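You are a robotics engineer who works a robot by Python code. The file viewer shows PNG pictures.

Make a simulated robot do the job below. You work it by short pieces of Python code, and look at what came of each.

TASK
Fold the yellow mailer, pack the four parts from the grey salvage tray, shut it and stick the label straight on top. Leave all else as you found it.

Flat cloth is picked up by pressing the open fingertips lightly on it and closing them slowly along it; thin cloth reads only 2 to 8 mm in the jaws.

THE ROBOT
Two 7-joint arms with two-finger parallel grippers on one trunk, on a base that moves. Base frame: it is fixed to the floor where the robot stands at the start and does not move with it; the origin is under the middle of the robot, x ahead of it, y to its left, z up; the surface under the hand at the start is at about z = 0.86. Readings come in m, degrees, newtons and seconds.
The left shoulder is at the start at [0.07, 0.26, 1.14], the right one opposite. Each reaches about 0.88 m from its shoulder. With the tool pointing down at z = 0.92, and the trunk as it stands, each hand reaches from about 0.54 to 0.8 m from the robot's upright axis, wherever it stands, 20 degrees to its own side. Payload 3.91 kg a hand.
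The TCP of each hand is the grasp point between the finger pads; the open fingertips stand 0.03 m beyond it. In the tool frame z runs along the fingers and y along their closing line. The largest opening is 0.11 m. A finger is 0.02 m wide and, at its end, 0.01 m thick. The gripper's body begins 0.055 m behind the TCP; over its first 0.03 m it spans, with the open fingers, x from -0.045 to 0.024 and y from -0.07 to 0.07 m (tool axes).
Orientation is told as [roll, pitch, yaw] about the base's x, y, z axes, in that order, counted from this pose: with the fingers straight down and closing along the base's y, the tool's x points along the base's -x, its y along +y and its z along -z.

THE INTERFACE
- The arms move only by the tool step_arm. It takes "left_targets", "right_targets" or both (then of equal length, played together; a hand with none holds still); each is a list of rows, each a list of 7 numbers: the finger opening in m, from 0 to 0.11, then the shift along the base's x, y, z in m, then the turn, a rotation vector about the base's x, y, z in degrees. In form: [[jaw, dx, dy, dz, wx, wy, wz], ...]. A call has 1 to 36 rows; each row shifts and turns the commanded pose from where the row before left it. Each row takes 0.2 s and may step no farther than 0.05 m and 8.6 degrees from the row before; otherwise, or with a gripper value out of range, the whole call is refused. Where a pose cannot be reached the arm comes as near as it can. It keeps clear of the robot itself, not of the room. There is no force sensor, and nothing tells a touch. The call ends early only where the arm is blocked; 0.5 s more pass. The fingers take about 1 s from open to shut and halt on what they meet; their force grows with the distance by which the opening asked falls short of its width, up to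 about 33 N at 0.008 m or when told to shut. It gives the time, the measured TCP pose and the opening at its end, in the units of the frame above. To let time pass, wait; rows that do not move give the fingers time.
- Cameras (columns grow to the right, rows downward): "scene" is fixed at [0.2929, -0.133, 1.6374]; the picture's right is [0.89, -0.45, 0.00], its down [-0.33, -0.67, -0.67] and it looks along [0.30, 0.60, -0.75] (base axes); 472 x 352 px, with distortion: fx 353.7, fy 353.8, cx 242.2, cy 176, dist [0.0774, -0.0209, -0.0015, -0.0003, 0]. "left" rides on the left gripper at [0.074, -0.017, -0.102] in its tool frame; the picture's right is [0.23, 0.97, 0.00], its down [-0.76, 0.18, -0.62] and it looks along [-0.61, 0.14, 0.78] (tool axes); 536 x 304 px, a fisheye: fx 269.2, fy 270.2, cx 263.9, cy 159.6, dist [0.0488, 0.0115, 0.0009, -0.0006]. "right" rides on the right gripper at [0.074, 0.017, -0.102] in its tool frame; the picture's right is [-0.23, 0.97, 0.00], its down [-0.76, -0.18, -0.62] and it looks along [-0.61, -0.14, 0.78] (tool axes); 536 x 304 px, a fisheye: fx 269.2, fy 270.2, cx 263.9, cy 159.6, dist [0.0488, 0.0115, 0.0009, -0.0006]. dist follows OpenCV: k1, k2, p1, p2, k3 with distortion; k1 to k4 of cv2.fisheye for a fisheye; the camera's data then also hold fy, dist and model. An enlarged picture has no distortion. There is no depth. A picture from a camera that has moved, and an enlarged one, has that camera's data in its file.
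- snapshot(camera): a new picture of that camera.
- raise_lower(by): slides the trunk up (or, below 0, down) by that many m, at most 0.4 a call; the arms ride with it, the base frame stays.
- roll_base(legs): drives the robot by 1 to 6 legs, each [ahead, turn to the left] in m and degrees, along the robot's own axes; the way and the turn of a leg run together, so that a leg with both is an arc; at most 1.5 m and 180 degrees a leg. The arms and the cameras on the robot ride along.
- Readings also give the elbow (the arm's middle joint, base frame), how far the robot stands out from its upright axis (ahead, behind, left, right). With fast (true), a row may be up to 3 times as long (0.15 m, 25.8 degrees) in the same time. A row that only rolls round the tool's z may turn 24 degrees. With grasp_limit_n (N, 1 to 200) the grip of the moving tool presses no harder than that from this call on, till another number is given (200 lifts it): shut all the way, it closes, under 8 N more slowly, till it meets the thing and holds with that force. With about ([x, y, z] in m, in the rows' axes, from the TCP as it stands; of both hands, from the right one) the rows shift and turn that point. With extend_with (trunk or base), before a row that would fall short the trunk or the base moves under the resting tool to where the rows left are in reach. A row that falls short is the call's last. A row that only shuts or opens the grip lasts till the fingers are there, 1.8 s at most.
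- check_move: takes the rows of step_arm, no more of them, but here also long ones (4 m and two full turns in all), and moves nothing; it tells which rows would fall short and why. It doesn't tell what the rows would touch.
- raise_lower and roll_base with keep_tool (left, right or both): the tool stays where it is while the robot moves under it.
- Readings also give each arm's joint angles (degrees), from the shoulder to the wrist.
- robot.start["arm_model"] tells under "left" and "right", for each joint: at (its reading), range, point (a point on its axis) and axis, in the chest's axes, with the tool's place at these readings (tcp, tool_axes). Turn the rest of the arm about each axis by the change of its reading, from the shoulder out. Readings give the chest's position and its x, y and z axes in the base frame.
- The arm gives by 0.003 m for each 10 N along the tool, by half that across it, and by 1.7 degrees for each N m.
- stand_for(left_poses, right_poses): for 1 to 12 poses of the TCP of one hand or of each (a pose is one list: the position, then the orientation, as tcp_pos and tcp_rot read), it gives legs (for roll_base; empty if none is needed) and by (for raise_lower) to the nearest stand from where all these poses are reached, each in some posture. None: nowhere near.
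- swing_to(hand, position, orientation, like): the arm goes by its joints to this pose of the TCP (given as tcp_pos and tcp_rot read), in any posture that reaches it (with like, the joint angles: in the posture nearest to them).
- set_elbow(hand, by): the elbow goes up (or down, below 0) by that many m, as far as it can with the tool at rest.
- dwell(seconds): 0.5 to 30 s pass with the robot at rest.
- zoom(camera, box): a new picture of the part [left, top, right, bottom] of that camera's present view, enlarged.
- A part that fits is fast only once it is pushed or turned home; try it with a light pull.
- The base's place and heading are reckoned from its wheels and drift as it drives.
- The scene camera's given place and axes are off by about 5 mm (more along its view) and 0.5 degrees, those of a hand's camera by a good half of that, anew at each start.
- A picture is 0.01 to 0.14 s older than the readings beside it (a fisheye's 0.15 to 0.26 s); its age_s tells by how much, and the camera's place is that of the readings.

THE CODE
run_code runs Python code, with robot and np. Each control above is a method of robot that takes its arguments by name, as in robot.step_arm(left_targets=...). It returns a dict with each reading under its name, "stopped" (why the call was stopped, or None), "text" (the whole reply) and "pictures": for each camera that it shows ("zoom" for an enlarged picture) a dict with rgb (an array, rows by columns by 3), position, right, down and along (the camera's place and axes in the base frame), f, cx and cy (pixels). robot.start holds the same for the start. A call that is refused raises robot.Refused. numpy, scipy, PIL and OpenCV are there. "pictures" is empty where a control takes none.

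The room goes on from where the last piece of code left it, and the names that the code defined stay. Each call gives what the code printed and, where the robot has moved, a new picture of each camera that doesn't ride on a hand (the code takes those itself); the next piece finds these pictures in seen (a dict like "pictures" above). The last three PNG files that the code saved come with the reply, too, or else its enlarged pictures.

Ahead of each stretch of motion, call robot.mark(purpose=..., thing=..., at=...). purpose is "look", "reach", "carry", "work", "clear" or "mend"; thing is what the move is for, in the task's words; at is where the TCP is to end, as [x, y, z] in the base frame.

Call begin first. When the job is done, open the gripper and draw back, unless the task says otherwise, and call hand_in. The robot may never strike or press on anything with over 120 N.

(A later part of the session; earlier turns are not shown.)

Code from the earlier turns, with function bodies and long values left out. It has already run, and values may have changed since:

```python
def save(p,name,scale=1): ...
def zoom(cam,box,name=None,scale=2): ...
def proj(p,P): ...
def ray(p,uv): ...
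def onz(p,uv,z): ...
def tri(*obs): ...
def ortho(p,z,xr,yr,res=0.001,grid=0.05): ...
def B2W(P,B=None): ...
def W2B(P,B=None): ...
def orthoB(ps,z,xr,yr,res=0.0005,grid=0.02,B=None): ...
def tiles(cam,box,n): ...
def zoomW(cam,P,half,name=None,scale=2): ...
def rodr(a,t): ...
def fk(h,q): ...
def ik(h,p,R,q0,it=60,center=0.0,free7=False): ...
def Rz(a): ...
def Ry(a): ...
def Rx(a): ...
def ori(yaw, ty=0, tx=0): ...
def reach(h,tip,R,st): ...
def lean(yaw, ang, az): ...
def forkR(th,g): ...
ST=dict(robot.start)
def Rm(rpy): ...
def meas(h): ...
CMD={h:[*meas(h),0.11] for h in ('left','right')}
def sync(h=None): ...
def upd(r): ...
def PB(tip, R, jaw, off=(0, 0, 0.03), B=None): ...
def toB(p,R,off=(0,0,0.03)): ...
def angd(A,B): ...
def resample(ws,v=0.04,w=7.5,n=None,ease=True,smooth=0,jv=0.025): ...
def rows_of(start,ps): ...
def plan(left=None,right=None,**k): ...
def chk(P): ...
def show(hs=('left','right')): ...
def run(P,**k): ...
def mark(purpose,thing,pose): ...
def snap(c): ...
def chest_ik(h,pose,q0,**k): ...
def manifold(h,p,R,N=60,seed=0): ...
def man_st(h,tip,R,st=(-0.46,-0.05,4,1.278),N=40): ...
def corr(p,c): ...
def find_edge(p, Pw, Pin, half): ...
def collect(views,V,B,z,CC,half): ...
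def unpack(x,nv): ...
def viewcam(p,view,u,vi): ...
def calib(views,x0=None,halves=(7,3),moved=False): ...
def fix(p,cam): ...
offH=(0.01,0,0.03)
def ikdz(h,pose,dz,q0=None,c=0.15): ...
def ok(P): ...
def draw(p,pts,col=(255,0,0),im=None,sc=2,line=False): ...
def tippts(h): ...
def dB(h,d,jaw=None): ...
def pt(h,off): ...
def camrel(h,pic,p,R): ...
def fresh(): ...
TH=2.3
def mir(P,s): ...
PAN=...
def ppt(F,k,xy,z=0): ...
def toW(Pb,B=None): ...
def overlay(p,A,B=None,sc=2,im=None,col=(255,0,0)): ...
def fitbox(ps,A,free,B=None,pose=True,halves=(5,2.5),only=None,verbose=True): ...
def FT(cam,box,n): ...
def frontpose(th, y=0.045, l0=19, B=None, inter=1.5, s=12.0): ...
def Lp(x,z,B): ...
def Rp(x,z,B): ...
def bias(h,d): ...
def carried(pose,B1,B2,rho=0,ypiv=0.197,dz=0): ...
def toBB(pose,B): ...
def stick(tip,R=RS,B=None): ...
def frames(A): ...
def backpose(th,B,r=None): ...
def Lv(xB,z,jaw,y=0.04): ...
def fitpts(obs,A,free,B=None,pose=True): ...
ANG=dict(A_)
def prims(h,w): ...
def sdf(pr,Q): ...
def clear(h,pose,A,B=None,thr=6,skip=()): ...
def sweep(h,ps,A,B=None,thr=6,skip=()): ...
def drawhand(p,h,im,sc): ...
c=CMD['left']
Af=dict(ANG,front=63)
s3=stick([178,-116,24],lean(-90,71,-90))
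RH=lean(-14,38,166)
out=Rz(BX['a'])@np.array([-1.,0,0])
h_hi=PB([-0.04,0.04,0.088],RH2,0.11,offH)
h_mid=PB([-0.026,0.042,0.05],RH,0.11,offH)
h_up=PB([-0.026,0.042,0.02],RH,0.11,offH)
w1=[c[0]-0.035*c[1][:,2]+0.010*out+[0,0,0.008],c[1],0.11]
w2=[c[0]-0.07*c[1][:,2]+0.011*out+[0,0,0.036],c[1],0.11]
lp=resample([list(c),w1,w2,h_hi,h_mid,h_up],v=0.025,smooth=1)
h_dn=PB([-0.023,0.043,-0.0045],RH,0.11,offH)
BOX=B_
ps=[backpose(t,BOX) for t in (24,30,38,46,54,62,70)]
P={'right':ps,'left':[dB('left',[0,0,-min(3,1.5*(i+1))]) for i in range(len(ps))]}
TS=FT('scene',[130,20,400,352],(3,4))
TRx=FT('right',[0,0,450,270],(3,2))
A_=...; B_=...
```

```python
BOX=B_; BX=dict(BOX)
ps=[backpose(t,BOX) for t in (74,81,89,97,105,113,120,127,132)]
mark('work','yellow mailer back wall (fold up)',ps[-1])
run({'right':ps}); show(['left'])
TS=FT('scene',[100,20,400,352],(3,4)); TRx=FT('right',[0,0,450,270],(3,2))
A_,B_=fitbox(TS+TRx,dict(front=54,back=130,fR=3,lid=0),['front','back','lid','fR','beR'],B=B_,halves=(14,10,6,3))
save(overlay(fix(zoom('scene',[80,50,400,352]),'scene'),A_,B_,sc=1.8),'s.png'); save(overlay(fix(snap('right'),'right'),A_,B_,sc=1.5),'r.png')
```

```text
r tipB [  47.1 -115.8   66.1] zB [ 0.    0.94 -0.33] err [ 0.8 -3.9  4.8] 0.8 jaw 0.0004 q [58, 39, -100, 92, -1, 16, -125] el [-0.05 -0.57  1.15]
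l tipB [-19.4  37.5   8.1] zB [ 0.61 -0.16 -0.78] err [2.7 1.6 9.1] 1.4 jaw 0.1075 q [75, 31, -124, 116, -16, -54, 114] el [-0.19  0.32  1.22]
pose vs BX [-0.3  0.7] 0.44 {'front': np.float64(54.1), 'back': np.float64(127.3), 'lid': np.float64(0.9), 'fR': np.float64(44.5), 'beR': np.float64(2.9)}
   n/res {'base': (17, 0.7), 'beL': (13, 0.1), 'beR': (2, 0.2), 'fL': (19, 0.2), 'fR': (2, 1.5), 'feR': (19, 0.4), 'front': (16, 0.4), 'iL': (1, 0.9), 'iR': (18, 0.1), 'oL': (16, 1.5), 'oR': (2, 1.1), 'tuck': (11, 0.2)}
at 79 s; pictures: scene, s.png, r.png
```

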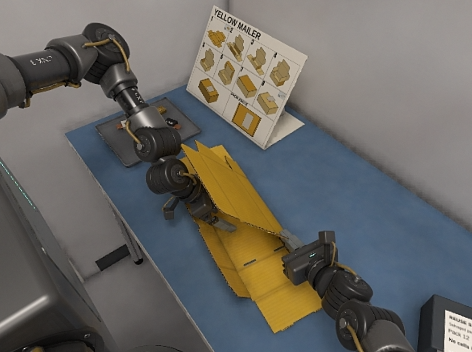

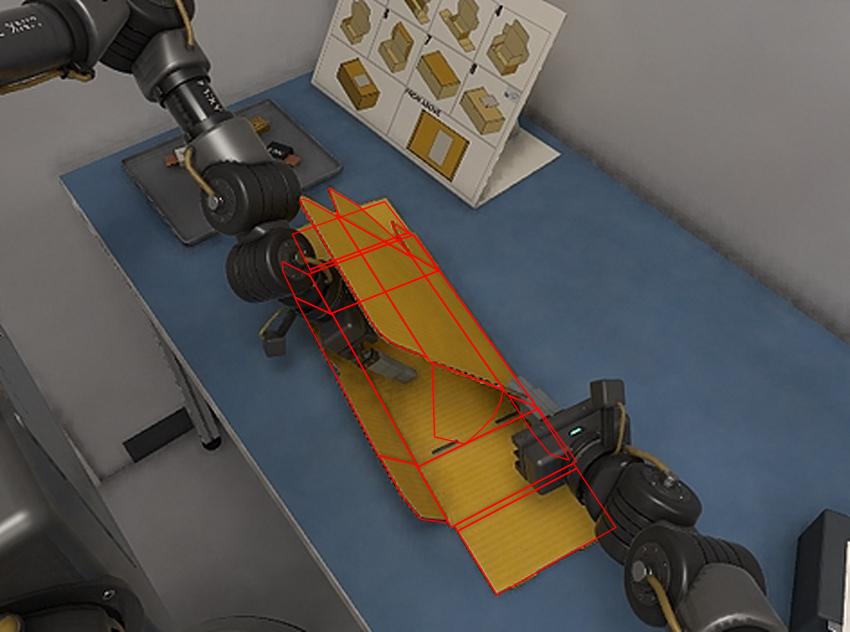

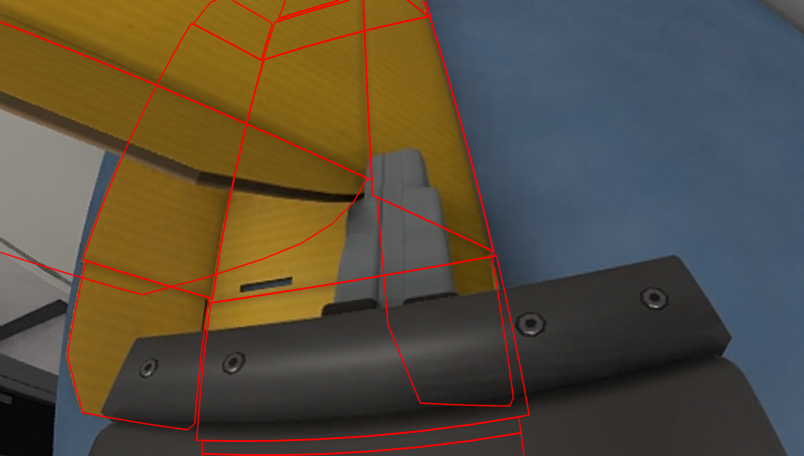

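```python
BOX=B_; BX=dict(BOX)
ps=[backpose(t,BOX,r=70) for t in (136,141)]
mark('work','yellow mailer back wall (fold flat)',ps[-1]); run({'right':ps})
RW=lean(-90,15,90)
a1=PB([-0.028,0.06,0.009],RH,0.11,offH); a2=PB([-0.028,0.19,0.010],lean(-14,36,166),0.11,offH); a3=PB([-0.01,0.255,0.02],lean(-50,22,130),0.11,offH); a4=PB([0.0,0.25,0.012],RW,0.11,offH); w_dn=PB([0.0,0.25,-0.008],RW,0.11,offH)
lp=resample([list(CMD['left']),PB([-0.028,0.042,0.008],RH,0.11,offH),a1,a2,a3,a4],v=0.035,smooth=0)
sweep('left',lp,{'front':54,'back':138,'lid':0},thr=5,skip=('base','table'))
lp2=resample([lp[-1],w_dn],n=4)
print(ok({'left':lp+lp2}),len(lp))
z=fix(zoom('scene',[255,205,335,285]),'scene'); save(z,'c1.png',1.5); save(snap('right'),'r.png',1.5)
```

```text
r tipB [  40.1 -116.8   59.7] zB [ 0.    0.94 -0.34] err [ 5.1 -4.9  2.9] 0.5 jaw 0.0004 q [58, 39, -100, 93, -1, 15, -125] el [-0.05 -0.58  1.15]
   0 {'body/lid': 0, 'boss/lid': -13, 'wrist/lid': -16, 'wrist/tuck': -16, 'j6/tuck': -42, 'body/fL': -1}
   1 {'body/lid': 4, 'boss/lid': -15, 'wrist/lid': -18, 'wrist/tuck': -18, 'j6/tuck': -43, 'body/fL': -2, 'boss/fL': -1, 'wrist/fL': -12}
   2 {'boss/lid': -13, 'wrist/lid': -14, 'wrist/tuck': -12, 'j6/tuck': -22, 'body/fL': -2, 'boss/fL': -15, 'wrist/fL': -14}
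   3 {'body/fL': 3, 'boss/fL': -15, 'wrist/fL': -6}
   4 {'boss/fL': -15, 'wrist/fL': 3}
   5 {'boss/fL': -5}
True 17
at 79 s; pictures: scene, c1.png, r.png
```

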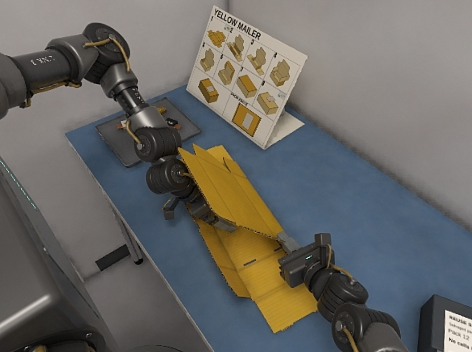

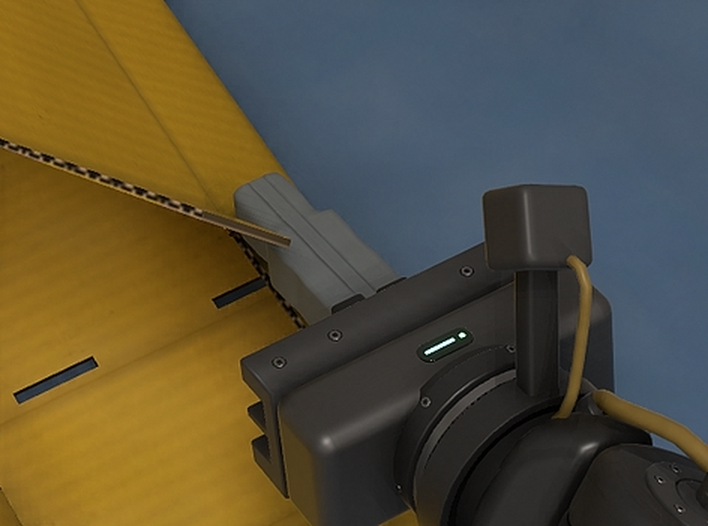

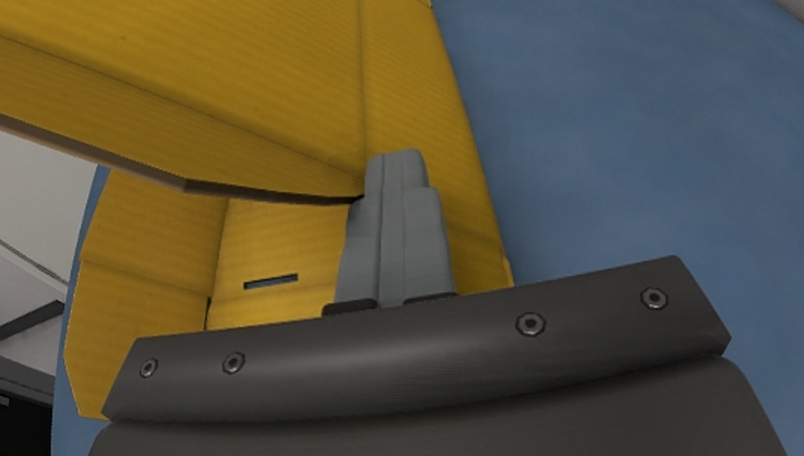

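```python
TS=FT('scene',[100,100,360,352],(3,3)); TRx=FT('right',[0,0,450,270],(3,2))
A_,B_=fitbox(TS+TRx,dict(front=54,back=133,fR=0,lid=0),['front','back','lid','tuck','fL'],B=BOX,halves=(10,6,3))
z=fix(zoom('scene',[130,125,260,250]),'scene'); save(overlay(z,A_,B_,sc=1.8),'c1.png'); save(overlay(fix(snap('right'),'right'),A_,B_,sc=1.5),'r.png'); save(snap('left'),'l.png',1.5)
fresh(); show()
print(clear('left',[*meas('left'),0.1076],A_,B_),clear('right',[*meas('right'),0.0],A_,B_))
```

```text
pose vs BX [1.  0.1] -0.29 {'front': np.float64(53.7), 'back': np.float64(134.6), 'lid': np.float64(-11.9), 'tuck': np.float64(-1.8), 'fL': np.float64(18.3)}
   n/res {'base': (17, 0.3), 'beL': (4, 0.2), 'beR': (2, 0.7), 'fL': (4, 0.0), 'feR': (21, 1.3), 'front': (12, 1.4), 'iL': (2, 1.0), 'iR': (24, 0.3), 'oL': (8, 0.3), 'oR': (3, 2.0)}
l tipB [-17.7  37.2   9.9] zB [ 0.6  -0.17 -0.78] err [ 3.8  1.9 11. ] 1.3 jaw 0.1075 q [75, 31, -124, 116, -16, -54, 114] el [-0.19  0.32  1.22]
r tipB [  40.3 -116.9   60.7] zB [ 0.01  0.94 -0.33] err [ 5.2 -5.   3.7] 0.7 jaw 0.0004 q [58, 39, -100, 93, -1, 15, -125] el [-0.05 -0.58  1.15]
{'tip+/base': 1, 'tip-/base': 1, 'tip+/table': 4, 'tip-/table': 4} {'tip+/back': 6, 'tip-/back': -1, 'tip-/lid': 5, 'tip+/beR': 6, 'tip-/beR': -1, 'fin-/beR': 4, 'tip-/fR': 4, 'fin-/fR': 4}
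at 79 s; pictures: c1.png, r.png, l.png
```

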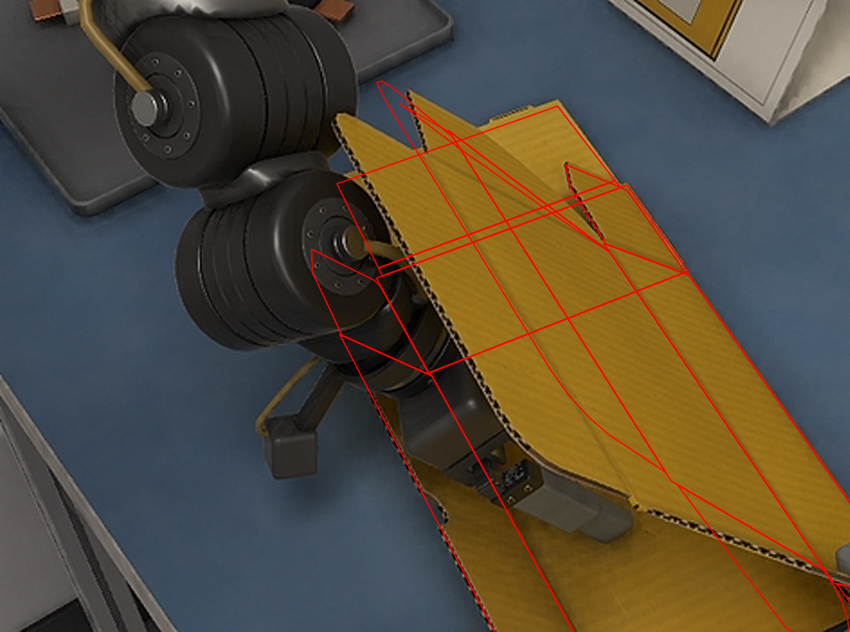

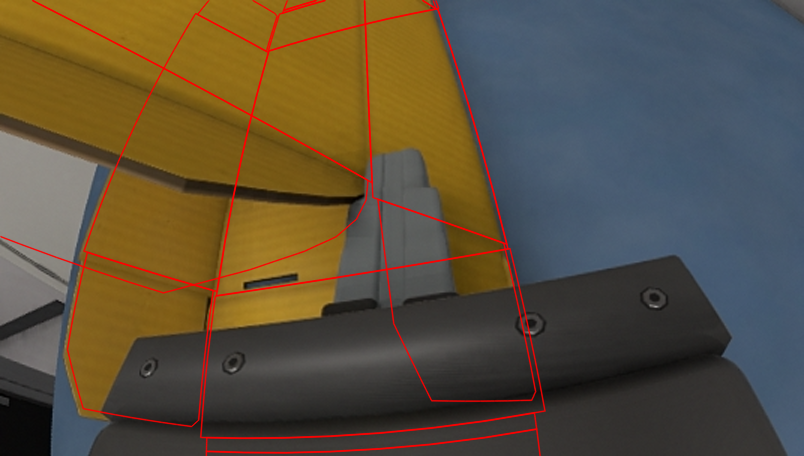

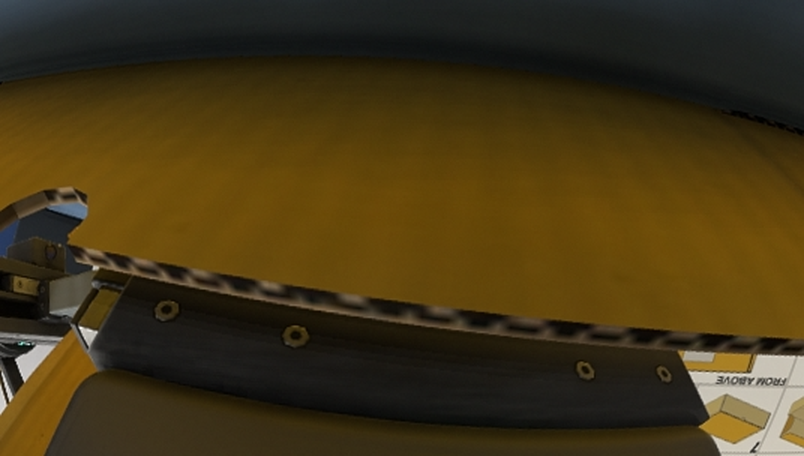

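```python
ob=[(z,1.8,k,xy,uv) for k,xy,uv in [('lid',(309.8,-113.3),(636,510)),('fL',(281.4,181.1),(411,92)),('beL',(138.2,196.6),(567,163)),('back',(156.3,120.8),(606,246)),('lid',(309.8,113.3),(424,155)),('tuck',(375,101),(338,117)),('iL',(73.5,283.4),(560,100))]]
A_,B_=fitpts(ob,dict(front=54,back=133),['back','lid','tuck','fL','beL'],B=B_,pose=False)
A_,B_=fitbox(TS+TRx,A_,['front','back','lid','tuck','fL','fR','beR','beL','pitch','roll','dz'],B=B_,halves=(5,3))
save(overlay(z,A_,B_,sc=1.8),'c1.png')
print(clear('left',[*meas('left'),0.1076],A_,B_),clear('right',[*meas('right'),0.0],A_,B_))
```

```text
pts: pose vs BX [1.  0.1] -0.29 {'back': 134.8, 'lid': -5.5, 'tuck': -2.4, 'fL': -0.8, 'beL': -1.2} [1.2 1.4 0.4 2.3 1.  1.1 4. ]
pose vs BX [ 0.9 -0.7] -0.35 {'front': np.float64(53.7), 'back': np.float64(135.3), 'lid': np.float64(-6.6), 'tuck': np.float64(-1.5), 'fL': np.float64(0.5), 'fR': np.float64(-0.0), 'beR': np.float64(3.0), 'beL': np.float64(-0.8), 'pitch': np.float64(-0.3), 'roll': np.float64(-0.2), 'dz': np.float64(2.0)}
   n/res {'base': (17, 0.4), 'beL': (9, 0.1), 'beR': (2, 0.5), 'fL': (22, 0.1), 'feR': (21, 0.6), 'front': (13, 0.2), 'iL': (9, 0.9), 'iR': (24, 0.1), 'oL': (8, 0.5), 'oR': (3, 2.1), 'tuck': (14, 0.1)}
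{'tip+/base': 0, 'tip-/base': 0, 'j6/tuck': 2, 'tip+/table': 4, 'tip-/table': 4} {'tip+/back': 5, 'tip-/back': -2, 'tip-/lid': 5, 'tip+/beR': 5, 'tip-/beR': -2, 'fin-/beR': 3, 'tip-/fR': 5, 'fin-/fR': 6}
at 79 s; pictures: c1.png
```

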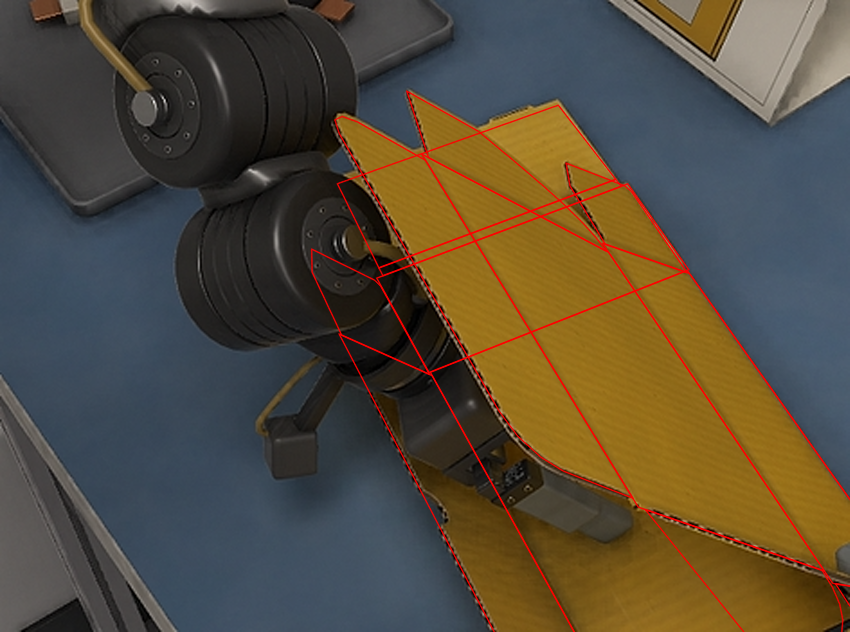

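```python
BOX=B_; BX=dict(BOX)
mark('reach','yellow mailer left wing (hold down)',w_dn)
run({'left':lp+lp2}); show(['right'])
TS=FT('scene',[100,100,360,352],(3,3)); TRx=FT('right',[0,0,450,270],(3,2))
A_,B_=fitbox(TS+TRx,dict(front=54,back=138,lid=-2),['front','back','lid'],B=BOX,halves=(12,8,5,3))
save(overlay(fix(zoom('scene',[80,80,380,352]),'scene'),A_,B_,sc=1.8),'s.png'); save(overlay(fix(snap('right'),'right'),A_,B_,sc=1.5),'r.png')
```

```text
l tipB [ -1.9 241.9   4.4] zB [ 0.   -0.25 -0.97] err [0.4 0.7 9.8] 0.5 jaw 0.1083 q [87, 36, -125, 75, -46, 19, 32] el [-0.2   0.35  1.29]
r tipB [  34.7 -111.2   58.4] zB [-0.    0.94 -0.34] err [-0.1 -0.1  1.6] 0.4 jaw 0.0004 q [58, 39, -100, 93, -1, 14, -125] el [-0.05 -0.57  1.15]
pose vs BX [-6.7  6.2] 0.12 {'front': np.float64(52.8), 'back': np.float64(135.5), 'lid': np.float64(-0.2)}
   n/res {'base': (14, 0.2), 'beL': (3, 0.2), 'beR': (2, 0.6), 'fL': (17, 0.7), 'feL': (15, 0.2), 'feR': (17, 0.7), 'front': (19, 0.3), 'iL': (5, 0.1), 'iR': (22, 0.1), 'oL': (13, 0.1), 'oR': (2, 0.8), 'tuck': (19, 0.1)}
at 84 s; pictures: scene, s.png, r.png
```

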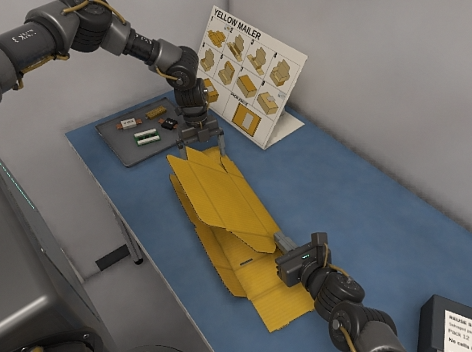

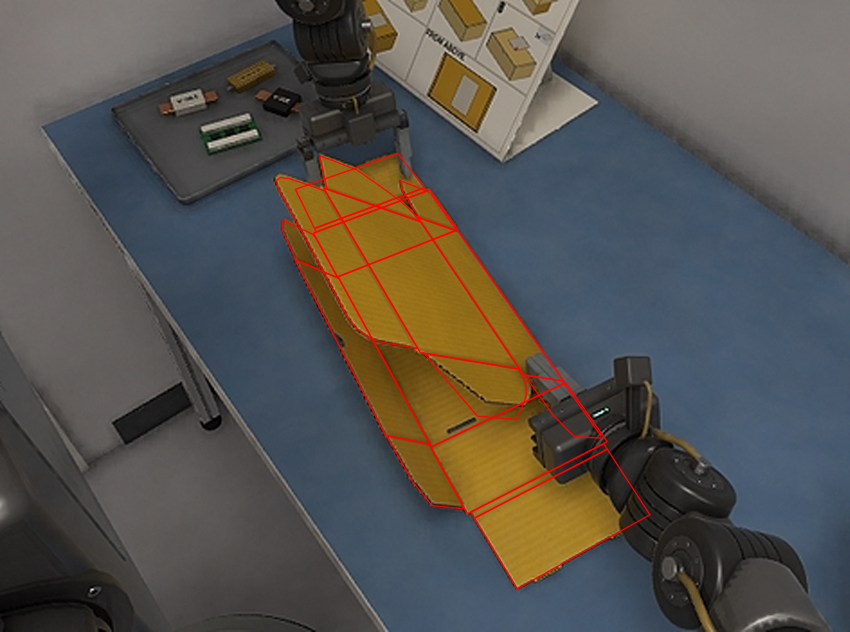

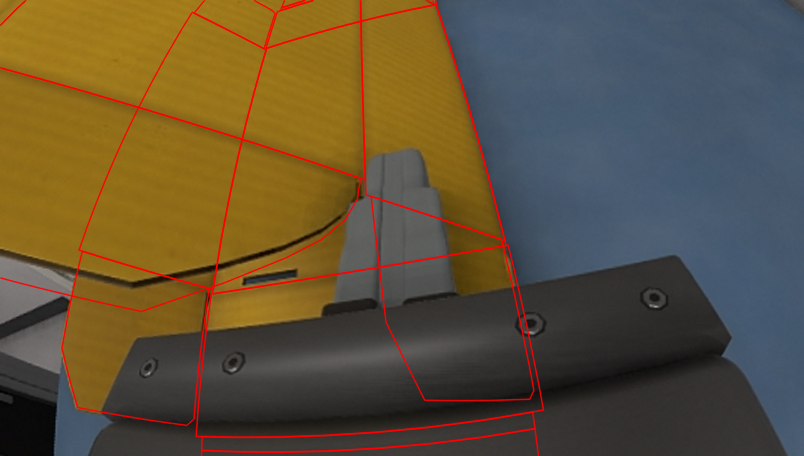

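```python
BOX=B_; BX=dict(BOX)
def backpose2(th,B,r,y,lam):
    t=np.radians(th); e=np.array([np.cos(t),np.sin(t)]); n=np.array([-np.sin(t),np.cos(t)]); d=1.15+10*np.sin(t)+10*np.sin(np.radians(lam))*abs(np.cos(t))
    c=np.array([80,1.15])+r*e-d*n
    return stick([c[0],y,c[1]],lean(-90,lam,-90),B)
spec=[(141,72,-114,70),(147,69,-111,69),(154,66,-110,66),(161,64,-109,62),(167,63,-108,58),(172,63,-107,55),(176,63,-106,53),(178,63,-106,52)]
ps=[backpose2(t,BOX,r,y,l) for t,r,y,l in spec]
for (t,r,y,l),p_ in zip(spec,ps): print(t,clear('right',p_,{'front':50,'back':t,'lid':min(0,(163-t)*1.55)},thr=4))
mark('work','yellow mailer back wall (fold flat)',ps[-1]); run({'right':ps})
TS=FT('scene',[100,100,360,352],(3,3)); TRx=FT('right',[0,0,450,270],(3,2))
save(overlay(fix(zoom('scene',[80,80,380,352]),'scene'),dict(front=52,back=174,lid=-17),BOX,sc=1.8),'s.png'); save(overlay(fix(snap('right'),'right'),dict(front=52,back=174,lid=-17),BOX,sc=1.5),'r.png')
```

```text
141 {'tip-/back': 1, 'tip-/lid': 3, 'tip-/beR': 1, 'tip-/fR': 4}
147 {'tip-/back': 1, 'tip-/lid': 3, 'tip-/beR': 2}
154 {'tip-/back': 1, 'tip-/beR': 2}
161 {'tip+/back': 4, 'tip-/back': 1, 'tip-/beR': 3}
167 {'tip+/back': 3, 'tip-/back': 1, 'tip-/beR': 4}
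172 {'tip+/back': 2, 'tip-/back': 1, 'tip-/lid': 4}
176 {'tip+/back': 1, 'tip-/back': 1, 'tip-/lid': 3}
178 {'tip+/base': 3, 'tip-/base': 3, 'tip+/back': 1, 'tip-/back': 1, 'tip-/lid': 3}
STOPPED stopped in row 8 (right hand): the arm was blocked; the commanded pose is now the measured one
t: 86.3
left_tcp_pos: [0.5255, 0.6044, 0.8937]
left_tcp_rot: [0.0, -14.6, -88.7]
left_gripper_width: 0.1082
left_joint angles: [87.2, 35.7, -125.0, 75.1, -46.3, 19.2, 31.3]
left_elbow: [0.3258, 0.6982, 1.2882]
right_tcp_pos: [0.5571, 0.2253, 0.9236]
right_tcp_rot: [1.7, 55.2, -88.1]
right_gripper_width: 0.0029
right_joint angles: [64.5, 36.2, -102.3, 100.1, -13.3, -2.5, -119.9]
right_elbow: [0.517, -0.2032, 1.1748]
right joints allow a turn about the tool's z of: [320.0, -60.0]
trunk travel left (down, up): [-0.831, 0.109]
robot x, y, heading: [0.0552, 0.1586, 13.6]
stands out: [0.637, 0.284, 
r tipB [  30.1 -109.5   45.7] zB [ 0.02  0.82 -0.57] err [12.1 -4.5 31.6] 3.5 jaw 0.0029 q [64, 36, -102, 100, -13, -2, -120] el [-0.02 -0.56  1.17]
at 87 s; pictures: scene, s.png, r.png
```

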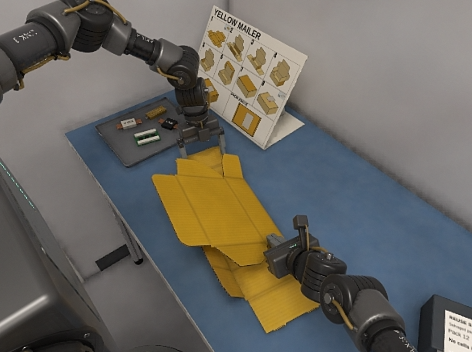

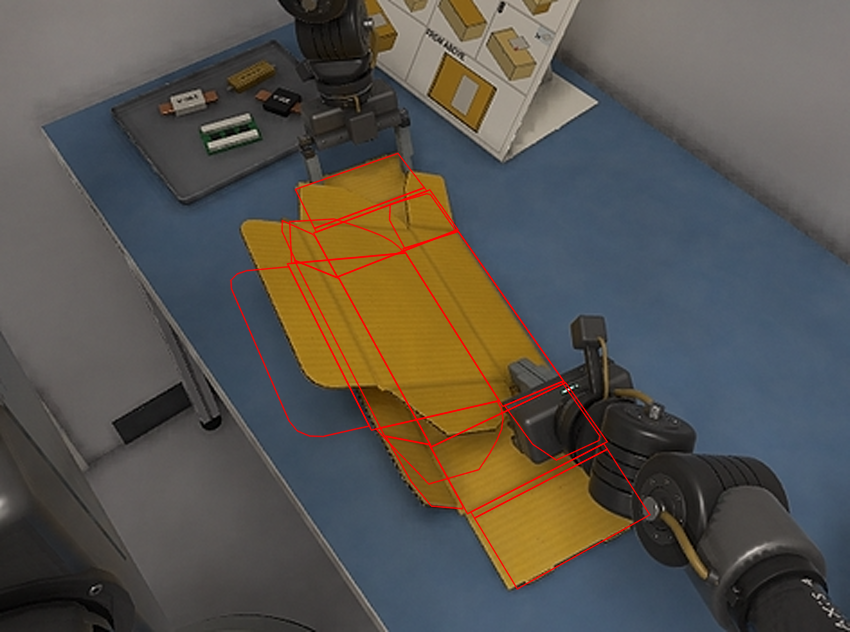

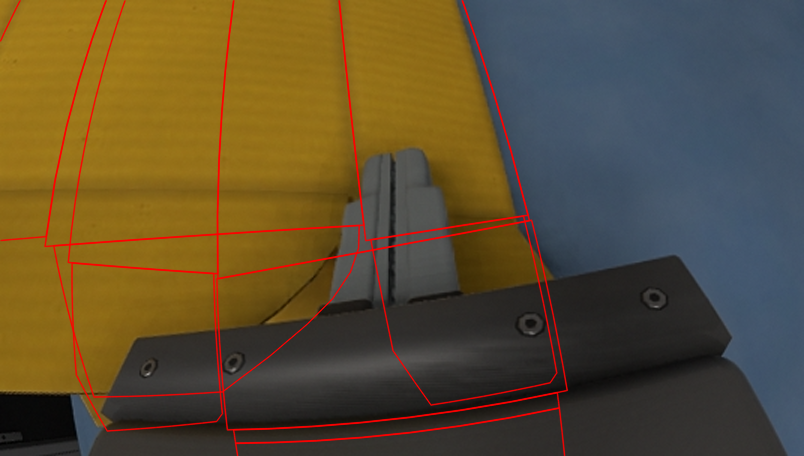

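```python
print(ST.get('text',''))
sync('right'); CMD['right'][2]=0.0
zs=fix(zoom('scene',[80,80,380,352]),'scene')
ob=[(zs,1.8,k,xy,uv) for k,xy,uv in [('beL',(138.2,196.6),(408,171)),('beL',(86,196.6),(444,175)),('back',(156.3,120.8),(408,229)),('fL',(281.4,181.1),(311,183)),('tuck',(375,101),(245,221)),('fR',(281.4,-181.1),(447,434)),('iR',(-74.1,-283.4),(510,589)),('iR',(73.5,-283.4),(646,517)),('iL',(73.5,283.4),(399,154))]]
A_,B_=fitpts(ob,dict(front=54,back=148),['back','lid','fR','beL'],B=BOX)
A_,B_=fitbox(TS+TRx,A_,['front','back','lid','tuck','fL','fR','beR','beL','pitch','roll','dz'],B=B_,halves=(5,3))
save(overlay(zs,A_,B_,sc=1.8),'s.png'); z=fix(zoom('scene',[240,210,330,290]),'scene'); save(z,'c1.png',1.6); save(overlay(fix(snap('left'),'left'),A_,B_,sc=1.6),'l.png')
fresh(); show()
```

```text
t: 0.0
left_tcp_pos: [0.4201, 0.4741, 1.063]
left_tcp_rot: [0.0, -0.1, 0.0]
left_gripper_width: 0.11
left_joint angles: [-19.0, 132.3, 18.0, 112.4, -66.8, 33.5, 133.5]
left_elbow: [0.1842, 0.5337, 1.3775]
right_tcp_pos: [0.4573, 0.0105, 1.0564]
right_tcp_rot: [0.0, 0.1, 0.0]
right_gripper_width: 0.1102
right_joint angles: [123.8, -0.6, -100.6, 95.9, -75.3, 32.5, -172.5]
right_elbow: [0.3872, -0.2227, 1.3462]
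trunk travel left (down, up): [-0.65, 0.29]
robot x, y, heading: [0.0015, 0.0024, 0.1]
stands out: [0.503, 0.284, 0.617, 0.323]
chest position: [0.0017, 0.0003, 1.1395]
chest axes: [[1.0, 0.0, -0.0002], [0.0, 1.0, -0.0002], [0.0002, 0.0002, 1.0]]
pts: pose vs BX [-1.8  1.1] -0.91 {'back': 150.9, 'lid': -4.9, 'fR': -12.7, 'beL': -28.2} [ 1.9  1.7  0.4 11.8  2.7  3.1  0.6  1.8  2.4]
pose vs BX [-4.   0.6] -0.68 {'front': np.float64(55.4), 'back': np.float64(147.0), 'lid': np.float64(1.7), 'tuck': np.float64(-2.2), 'fL': np.float64(-1.4), 'fR': np.float64(-13.1), 'beR': np.float64(-19.4), 'beL': np.float64(-25.0), 'pitch': np.float64(-0.0), 'roll': np.float64(-0.2), 'dz': np.float64(1.1)}
   n/res {'base': (2, 0.9), 'beL': (16, 0.1), 'beR': (2, 0.6), 'fL': (13, 0.2), 'fR': (11, 0.2), 'feL': (6, 0.2), 'feR': (4, 0.5), 'iL': (20, 0.1), 'iR': (20, 0.1), 'oL': (1, 2.3), 'oR': (1, 1.8), 'tuck': (10, 0.2)}
l tipB [  6.6 237.6   4.9] zB [-0.   -0.25 -0.97] err [ 1.8  2.6 10.4] 0.6 jaw 0.1082 q [87, 36, -125, 75, -46, 19, 31] el [-0.19  0.34  1.29]
r tipB [  28.9 -108.9   43.4] zB [ 0.02  0.82 -0.57] err [-1.1  0.6 -2.2] 0.3 jaw 0.0029 q [64, 36, -102, 100, -13, -2, -120] el [-0.02 -0.56  1.17]
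at 87 s; pictures: s.png, c1.png, l.png
```

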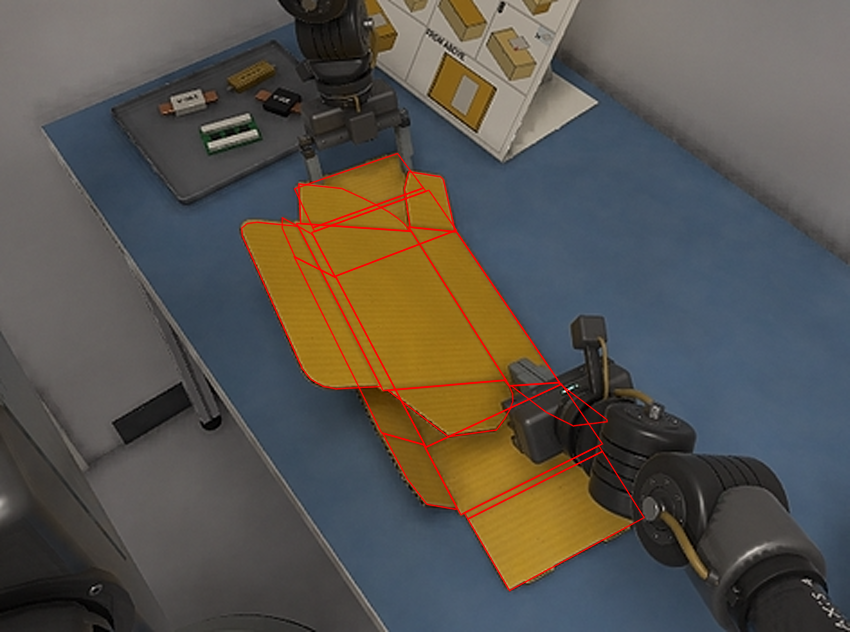

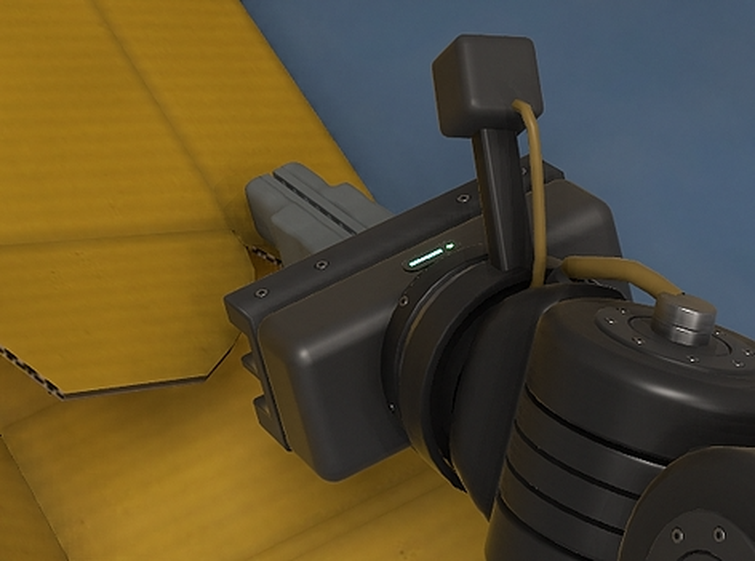

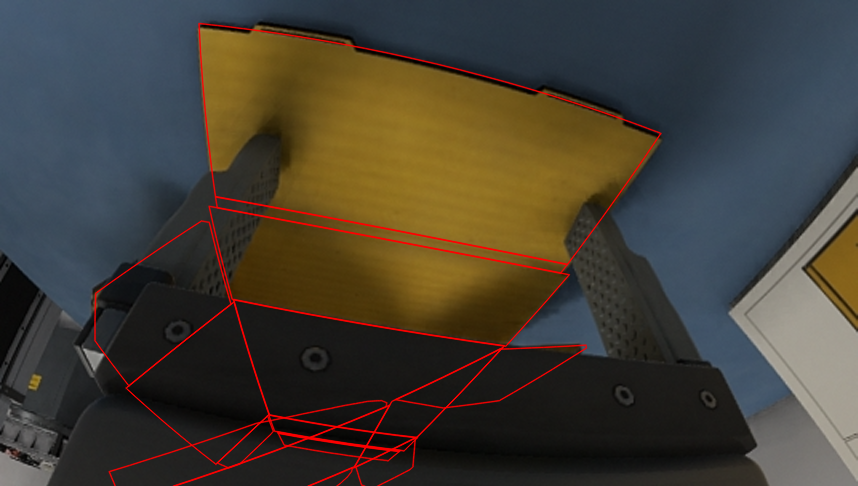

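```python
ST.pop('text',None); BOX=B_; BX=dict(BOX)
spec=[(141,64,-111,60),(134,64,-113,66),(125,64,-114,70),(114,64,-114,72),(102,64,-114,74),(90,64,-114,76),(78,64,-114,78),(68,64,-114,78),(58,64,-116,78),(50,64,-120,76)]
ps=[backpose2(t,BOX,r,y,l) for t,r,y,l in spec]
for (t,r,y,l),p_ in zip(spec,ps): print(t,clear('right',p_,{'front':54,'back':max(t,62),'beR':-5,'fR':-3},thr=3))
print([round(angd(a[1],b[1]),1) for a,b in zip([CMD['right']]+ps,ps)])
mark('work','yellow mailer back wall (let it spring back)',ps[-1]); run({'right':ps}); show(['left'])
TS=FT('scene',[130,20,400,352],(3,4)); TRx=FT('right',[0,0,450,270],(3,2))
def scan(ps,A,k,vals,B,only,half=3):
    best=[]
    for v in vals:
        F=frames(dict(A,**{k:v})); n=0
        for p in ps:
            for kk in only:
                O=np.array(PAN[kk][3],float); cen=O.mean(0); side=np.sign((p['position']-toW(ppt(F,kk,cen),B)[0])@(Rz(B['a'])@F[kk][0][:,2]))
                for i in PAN[kk][4]:
                    a,b=O[i],O[(i+1)%len(O)]; t=(b-a)/np.linalg.norm(b-a); nn=np.array([t[1],-t[0]]); nn*=np.sign((cen-a)@nn); Q=a+np.linspace(.15,.85,5)[:,None]*(b-a)
                    W=toW(ppt(F,kk,Q,side*TH/2),B)
                    if ((W-p['position'])@p['along']).min()>0.02: n+=find_edge(p,W,toW(ppt(F,kk,Q+nn,side*TH/2),B),half)[1].sum()
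        best.append((int(n),float(v)))
    best.sort(reverse=True); print('scan',k,best[:4]); return best[0][1]
A_,B_=fitbox(TS+TRx,dict(front=54),['front'],B=BOX,halves=(10,6,3),only=['base','front','feL','feR','iL','iR','oL','oR'])
A_['back']=scan(TS,A_,'back',np.arange(50,95,1.5),B_,['tuck','fL','fR','beL'],5)
A_,B_=fitbox(TS+TRx,A_,['front','back','lid','tuck','fL','fR','beR','beL'],B=B_,halves=(8,5,3))
save(overlay(fix(zoom('scene',[110,50,400,352]),'scene'),A_,B_,sc=1.8),'s.png')
```

```text
141 {'tip-/back': 1, 'tip-/beR': 2, 'body/fR': 2}
134 {'tip-/back': 1, 'tip-/beR': 1, 'fin-/beR': 2, 'body/fR': -1}
125 {'tip-/back': 1, 'tip-/beR': 1, 'fin-/beR': 0}
114 {'tip-/back': 1, 'tip-/beR': 1, 'fin-/beR': -1}
102 {'tip-/back': 0, 'tip-/beR': 0, 'fin-/beR': -4, 'fin-/fR': 1}
90 {'tip-/back': 0, 'tip-/lid': 1, 'tip-/beR': -1, 'fin-/beR': -7, 'tip-/fR': 2}
78 {'tip-/back': 0, 'tip-/beR': -1, 'fin-/beR': -8}
68 {'tip-/back': -1, 'tip-/beR': -2, 'fin-/beR': -8, 'car-/beR': 2}
58 {'tip-/beR': 2, 'fin-/beR': -6, 'car-/beR': -1}
50 {'fin-/beR': 0, 'car-/beR': 0}
[np.float64(4.9), np.float64(6.0), np.float64(4.0), np.float64(2.0), np.float64(2.0), np.float64(2.0), np.float64(2.0), np.float64(0.0), np.float64(0.0), np.float64(2.0)]
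r tipB [ 131.  -121.2   35.5] zB [ 0.    0.97 -0.25] err [-1.7 -1.1 -4.8] 0.4 jaw 0.0001 q [55, 31, -96, 68, 1, 34, -124] el [-0.03 -0.53  1.12]
l tipB [  8.3 237.6   3.8] zB [ 0.   -0.25 -0.97] err [2.2 3.1 9.2] 0.6 jaw 0.1082 q [87, 36, -125, 75, -46, 19, 31] el [-0.19  0.34  1.29]
pose vs BX [0.9 0.2] -0.15 {'front': np.float64(52.7)}
   n/res {'base': (47, 0.1), 'feL': (21, 0.9), 'feR': (26, 0.9), 'front': (9, 0.3), 'iL': (31, 0.3), 'iR': (35, 0.1), 'oL': (10, 0.1), 'oR': (21, 0.2)}
scan back [(34, 77.0), (24, 74.0), (22, 72.5), (20, 75.5)]
pose vs BX [0.9 0.4] -0.14 {'front': np.float64(52.7), 'back': np.float64(76.2), 'lid': np.float64(1.0), 'tuck': np.float64(-1.0), 'fL': np.float64(-1.5), 'fR': np.float64(-13.2), 'beR': np.float64(-7.6), 'beL': np.float64(-8.3)}
   n/res {'base': (47, 0.2), 'beL': (19, 0.2), 'beR': (22, 0.1), 'fL': (3, 0.2), 'fR': (20, 0.3), 'feL': (21, 0.9), 'feR': (26, 0.8), 'front': (11, 0.3), 'iL': (32, 0.3), 'iR': (35, 0.1), 'oL': (10, 0.1), 'oR': (21, 0.2), 'tuck': (21, 0.5)}
at 90 s; pictures: scene, s.png
```

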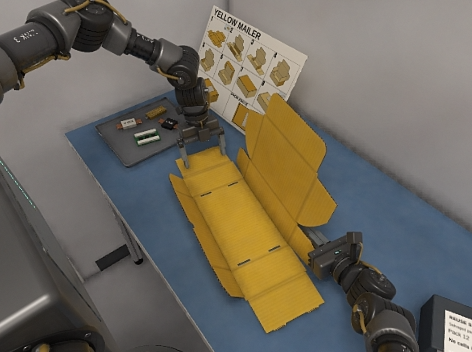

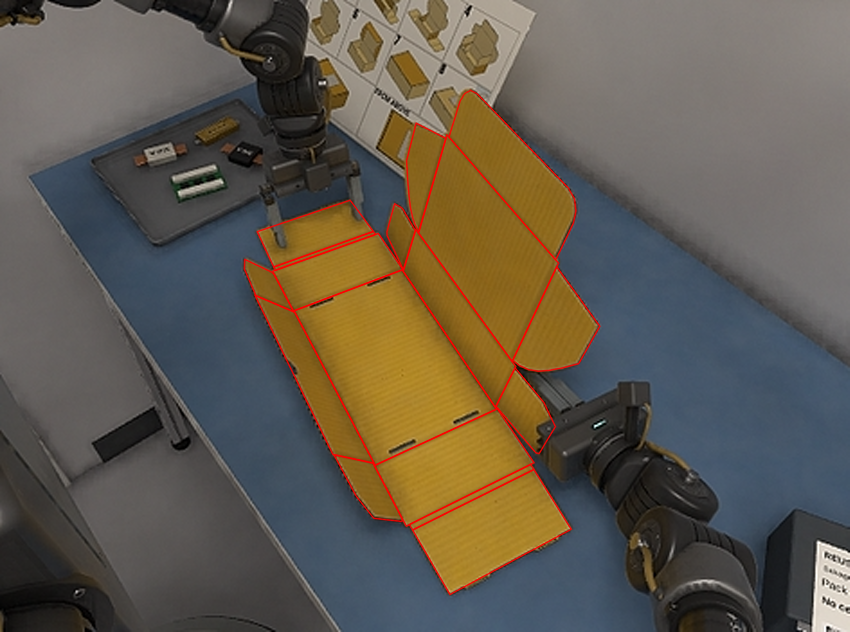

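```python
BOX=B_; BX=dict(BOX); ANG={k:float(v) for k,v in A_.items()}
bias('right',[-1.3,-0.8,-3.8])
def push(A,k,xy,R,gap=0.,side=-1,B=None,jaw=0.0):
    F=frames(A); n=F[k][0][:,2]*side; P_=ppt(F,k,xy)[0]
    d=1.15+gap+10*abs(n@R[:,0])+(10+jaw*500)*abs(n@R[:,1])
    return PB(P_+n*d/1e3,R,jaw,B=B)
def stickR(az,lam): return lean(az,lam,az)
gs=[-8,5,20,36,52,68,84,100,115,128,139,146]
def be(g): return dict(ANG,beR=g)
ep=[push(be(g),'beR',(118,-174),stickR(np.interp(g,[0,50,146],[-80,-88,-122]),np.interp(g,[0,60,146],[76,68,64])),gap=(4 if g<0 else 0)) for g in gs]
ap=resample([list(CMD['right']),stick([128,-165,32],stickR(-84,76)),ep[0]],v=0.025)
sweep('right',ap,ANG,thr=4); print('stroke'); sweep('right',ep,lambda i:be(gs[i]),thr=5)
t_,R_=toBB(ep[-1],BOX); print(t_*1e3)
back_out=[PB(t_+[-0.004,-0.02,0.002],R_,0.0),PB(t_+[0.002,-0.06,0.004],stickR(-112,65),0.0),PB(t_+[-0.01,-0.12,0.008],stickR(-102,66),0.0)]
bp=resample([ep[-1]]+back_out,v=0.025); print('out'); sweep('right',bp,be(70),thr=5)
print(ok({'right':ap+ep[1:]+bp}),len(ap+ep[1:]+bp),[round(angd(a[1],b[1]),1) for a,b in zip(ep,ep[1:])])
```

```text
3 {'fin-/beR': 0}
stroke
   0 {'tip-/beR': 4, 'fin-/beR': -1}
   1 {'tip-/beR': 1, 'fin-/beR': 0}
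   2 {'tip-/beR': 1, 'fin-/beR': 5}
   3 {'tip-/beR': 2}
   4 {'tip-/beR': 1}
   5 {'tip+/beR': 5, 'tip-/beR': 1}
   6 {'tip+/beR': 3, 'tip-/beR': 2}
   7 {'tip+/beR': 1, 'tip-/beR': 1}
   8 {'tip+/beR': 1, 'tip-/beR': 1}
   9 {'tip+/beR': 1, 'tip-/beR': 2}
   10 {'tip+/beR': 1, 'tip-/beR': 3}
   11 {'tip+/beR': 1, 'tip-/beR': 4}
[ 54.35076    -80.71736446  46.55347126]
out
   0 {'fin+/beR': -8, 'fin-/beR': 3}
   1 {'tip+/beR': 0, 'fin+/beR': -8, 'fin-/beR': -8}
   2 {'tip+/beR': -4, 'tip-/beR': -5, 'fin-/beR': -2}
   3 {'tip-/beR': 4}
True 22 [np.float64(1.0), np.float64(3.1), np.float64(3.3), np.float64(3.6), np.float64(5.8), np.float64(5.7), np.float64(5.7), np.float64(5.4), np.float64(4.6), np.float64(3.9), np.float64(2.5)]
at 90 s; pictures: scene
```

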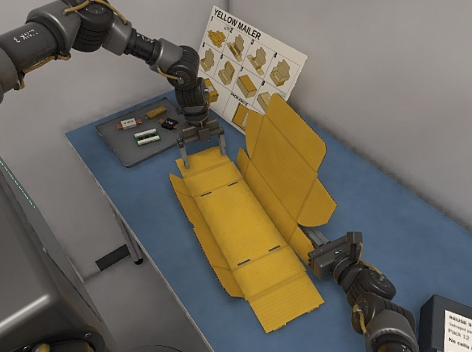

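```python
mark('work','yellow mailer right back ear (fold in)',ep[-1])
run({'right':ap+ep[1:]})
save(overlay(fix(snap('right'),'right'),be(146),BOX,sc=1.5),'r.png'); save(overlay(fix(zoom('scene',[200,150,380,330]),'scene'),be(146),BOX,sc=1.6),'c1.png')
bp=[ep[-3],ep[-5],ep[-7]]+resample([ep[-7],stick([40,-205,58],stickR(-98,68))],v=0.035)
sweep('right',bp[3:],be(65),thr=5)
mark('clear','yellow mailer right back ear',bp[-1]); run({'right':bp})
TS=FT('scene',[130,20,400,352],(3,4)); TRx=FT('right',[0,0,450,270],(3,2))
A_,B_=fitbox(TS+TRx,ANG,['front','back'],B=BOX,halves=(10,6,3),only=[k for k in PAN if k!='beR'])
A_['beR']=scan(TS+TRx,A_,'beR',np.arange(40,100,2),B_,['beR'],3)
A_,B_=fitbox(TS+TRx,A_,['front','back','beR'],B=B_,halves=(5,3))
save(overlay(fix(zoom('scene',[110,50,400,352]),'scene'),A_,B_,sc=1.8),'s.png')
```

```text
r tipB [ 55.1 -79.   44. ] zB [ 0.47  0.76 -0.44] err [ 0.9  1.7 -2.4] 0.5 jaw 0.0001 q [48, 31, -96, 105, 14, -34, -124] el [-0.06 -0.54  1.09]
Traceback (most recent call last):
  File "code60", line 7, in <module>
    mark('clear','yellow mailer right back ear',bp[-1]); run({'right':bp})
                                                         ~~~^^^^^^^^^^^^^^
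  File "code10", line 52, in run
    r=upd(robot.step_arm(**a,**k))
          ~~~~~~~~~~~~~~^^^^^^^^^
Refused: row 2 steps farther than a row can; nothing moved
at 93 s; pictures: scene, r.png, c1.png
```

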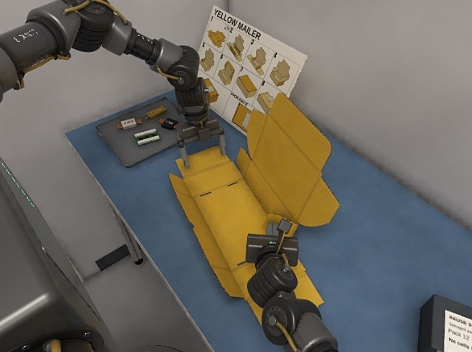

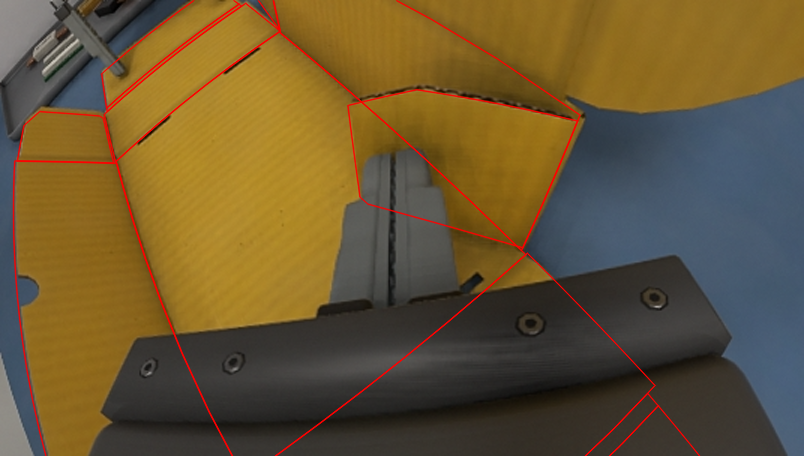

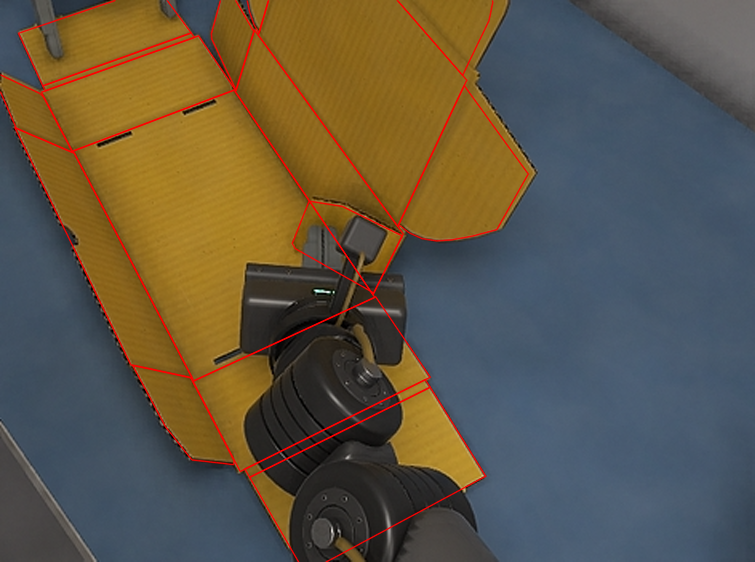

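```python
bp=resample([list(CMD['right']),ep[-3],ep[-5],ep[-7],stick([40,-205,58],stickR(-98,68))],v=0.035,w=8.2)
mark('clear','yellow mailer right back ear',bp[-1]); run({'right':bp})
TS=FT('scene',[130,20,400,352],(3,4)); TRx=FT('right',[0,0,450,270],(3,2))
A_,B_=fitbox(TS+TRx,ANG,['front','back'],B=BOX,halves=(10,6,3),only=[k for k in PAN if k!='beR'])
A_['beR']=scan(TS+TRx,A_,'beR',np.arange(40,100,2),B_,['beR'],3)
A_,B_=fitbox(TS+TRx,A_,['front','back','beR'],B=B_,halves=(5,3))
save(overlay(fix(snap('right'),'right'),A_,B_,sc=1.5),'r.png')
```

```text
r tipB [  39.7 -204.3   56. ] zB [ 0.13  0.92 -0.38] err [-0.1  0.8 -1.8] 0.5 jaw 0.0001 q [54, 51, -100, 103, 3, 8, -127] el [-0.07 -0.65  1.16]
pose vs BX [-1.2 -0.1] -0.24 {'front': np.float64(53.3), 'back': np.float64(78.4)}
   n/res {'base': (33, 0.5), 'beL': (7, 0.5), 'fL': (5, 0.6), 'fR': (4, 0.4), 'feL': (23, 1.1), 'feR': (40, 1.0), 'front': (26, 0.9), 'iL': (29, 0.6), 'iR': (15, 0.8), 'oL': (9, 0.3), 'oR': (22, 0.3)}
scan beR [(11, 76.0), (10, 78.0), (8, 74.0), (7, 80.0)]
pose vs BX [-1.2 -0.1] -0.24 {'front': np.float64(53.3), 'back': np.float64(78.4), 'beR': np.float64(76.7)}
   n/res {'base': (33, 0.5), 'beL': (7, 0.5), 'beR': (12, 0.7), 'fL': (5, 0.6), 'fR': (4, 0.4), 'feL': (22, 1.2), 'feR': (37, 1.0), 'front': (26, 0.9), 'iL': (30, 0.6), 'iR': (15, 0.8), 'oL': (11, 0.3), 'oR': (22, 0.3)}
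at 95 s; pictures: scene, r.png
```

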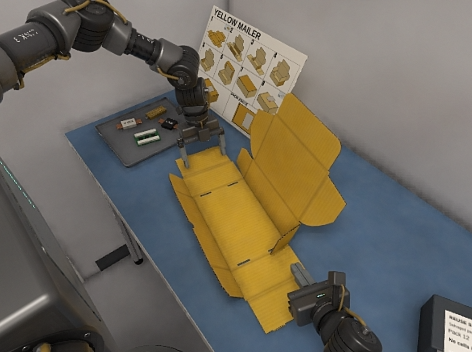

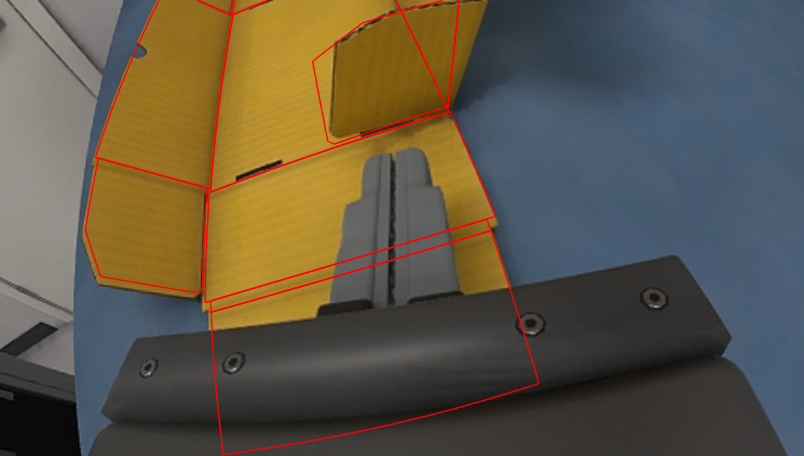

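```python
TS=FT('scene',[130,20,400,352],(3,4))
A_,B_=fitbox(TS,A_,['front','back','pitch','roll','dz'],B=BOX,halves=(6,3),only=[k for k in PAN if k!='beR'])
z=fix(zoom('scene',[240,195,330,275]),'scene'); save(overlay(z,A_,B_,sc=1.6),'c1.png'); pr=fix(snap('right'),'right'); save(overlay(pr,A_,B_,sc=1.5),'r.png')
```

```text
pose vs BX [-0.7 -0.3] -0.21 {'front': np.float64(52.2), 'back': np.float64(78.8), 'pitch': np.float64(0.4), 'roll': np.float64(-0.0), 'dz': np.float64(0.5)}
   n/res {'base': (31, 0.2), 'beL': (6, 0.1), 'fL': (4, 0.5), 'fR': (3, 0.2), 'feL': (11, 0.5), 'feR': (16, 0.6), 'front': (11, 0.3), 'iL': (21, 0.2), 'iR': (12, 0.1), 'oL': (7, 0.1), 'oR': (11, 0.0)}
at 95 s; pictures: c1.png, r.png
```

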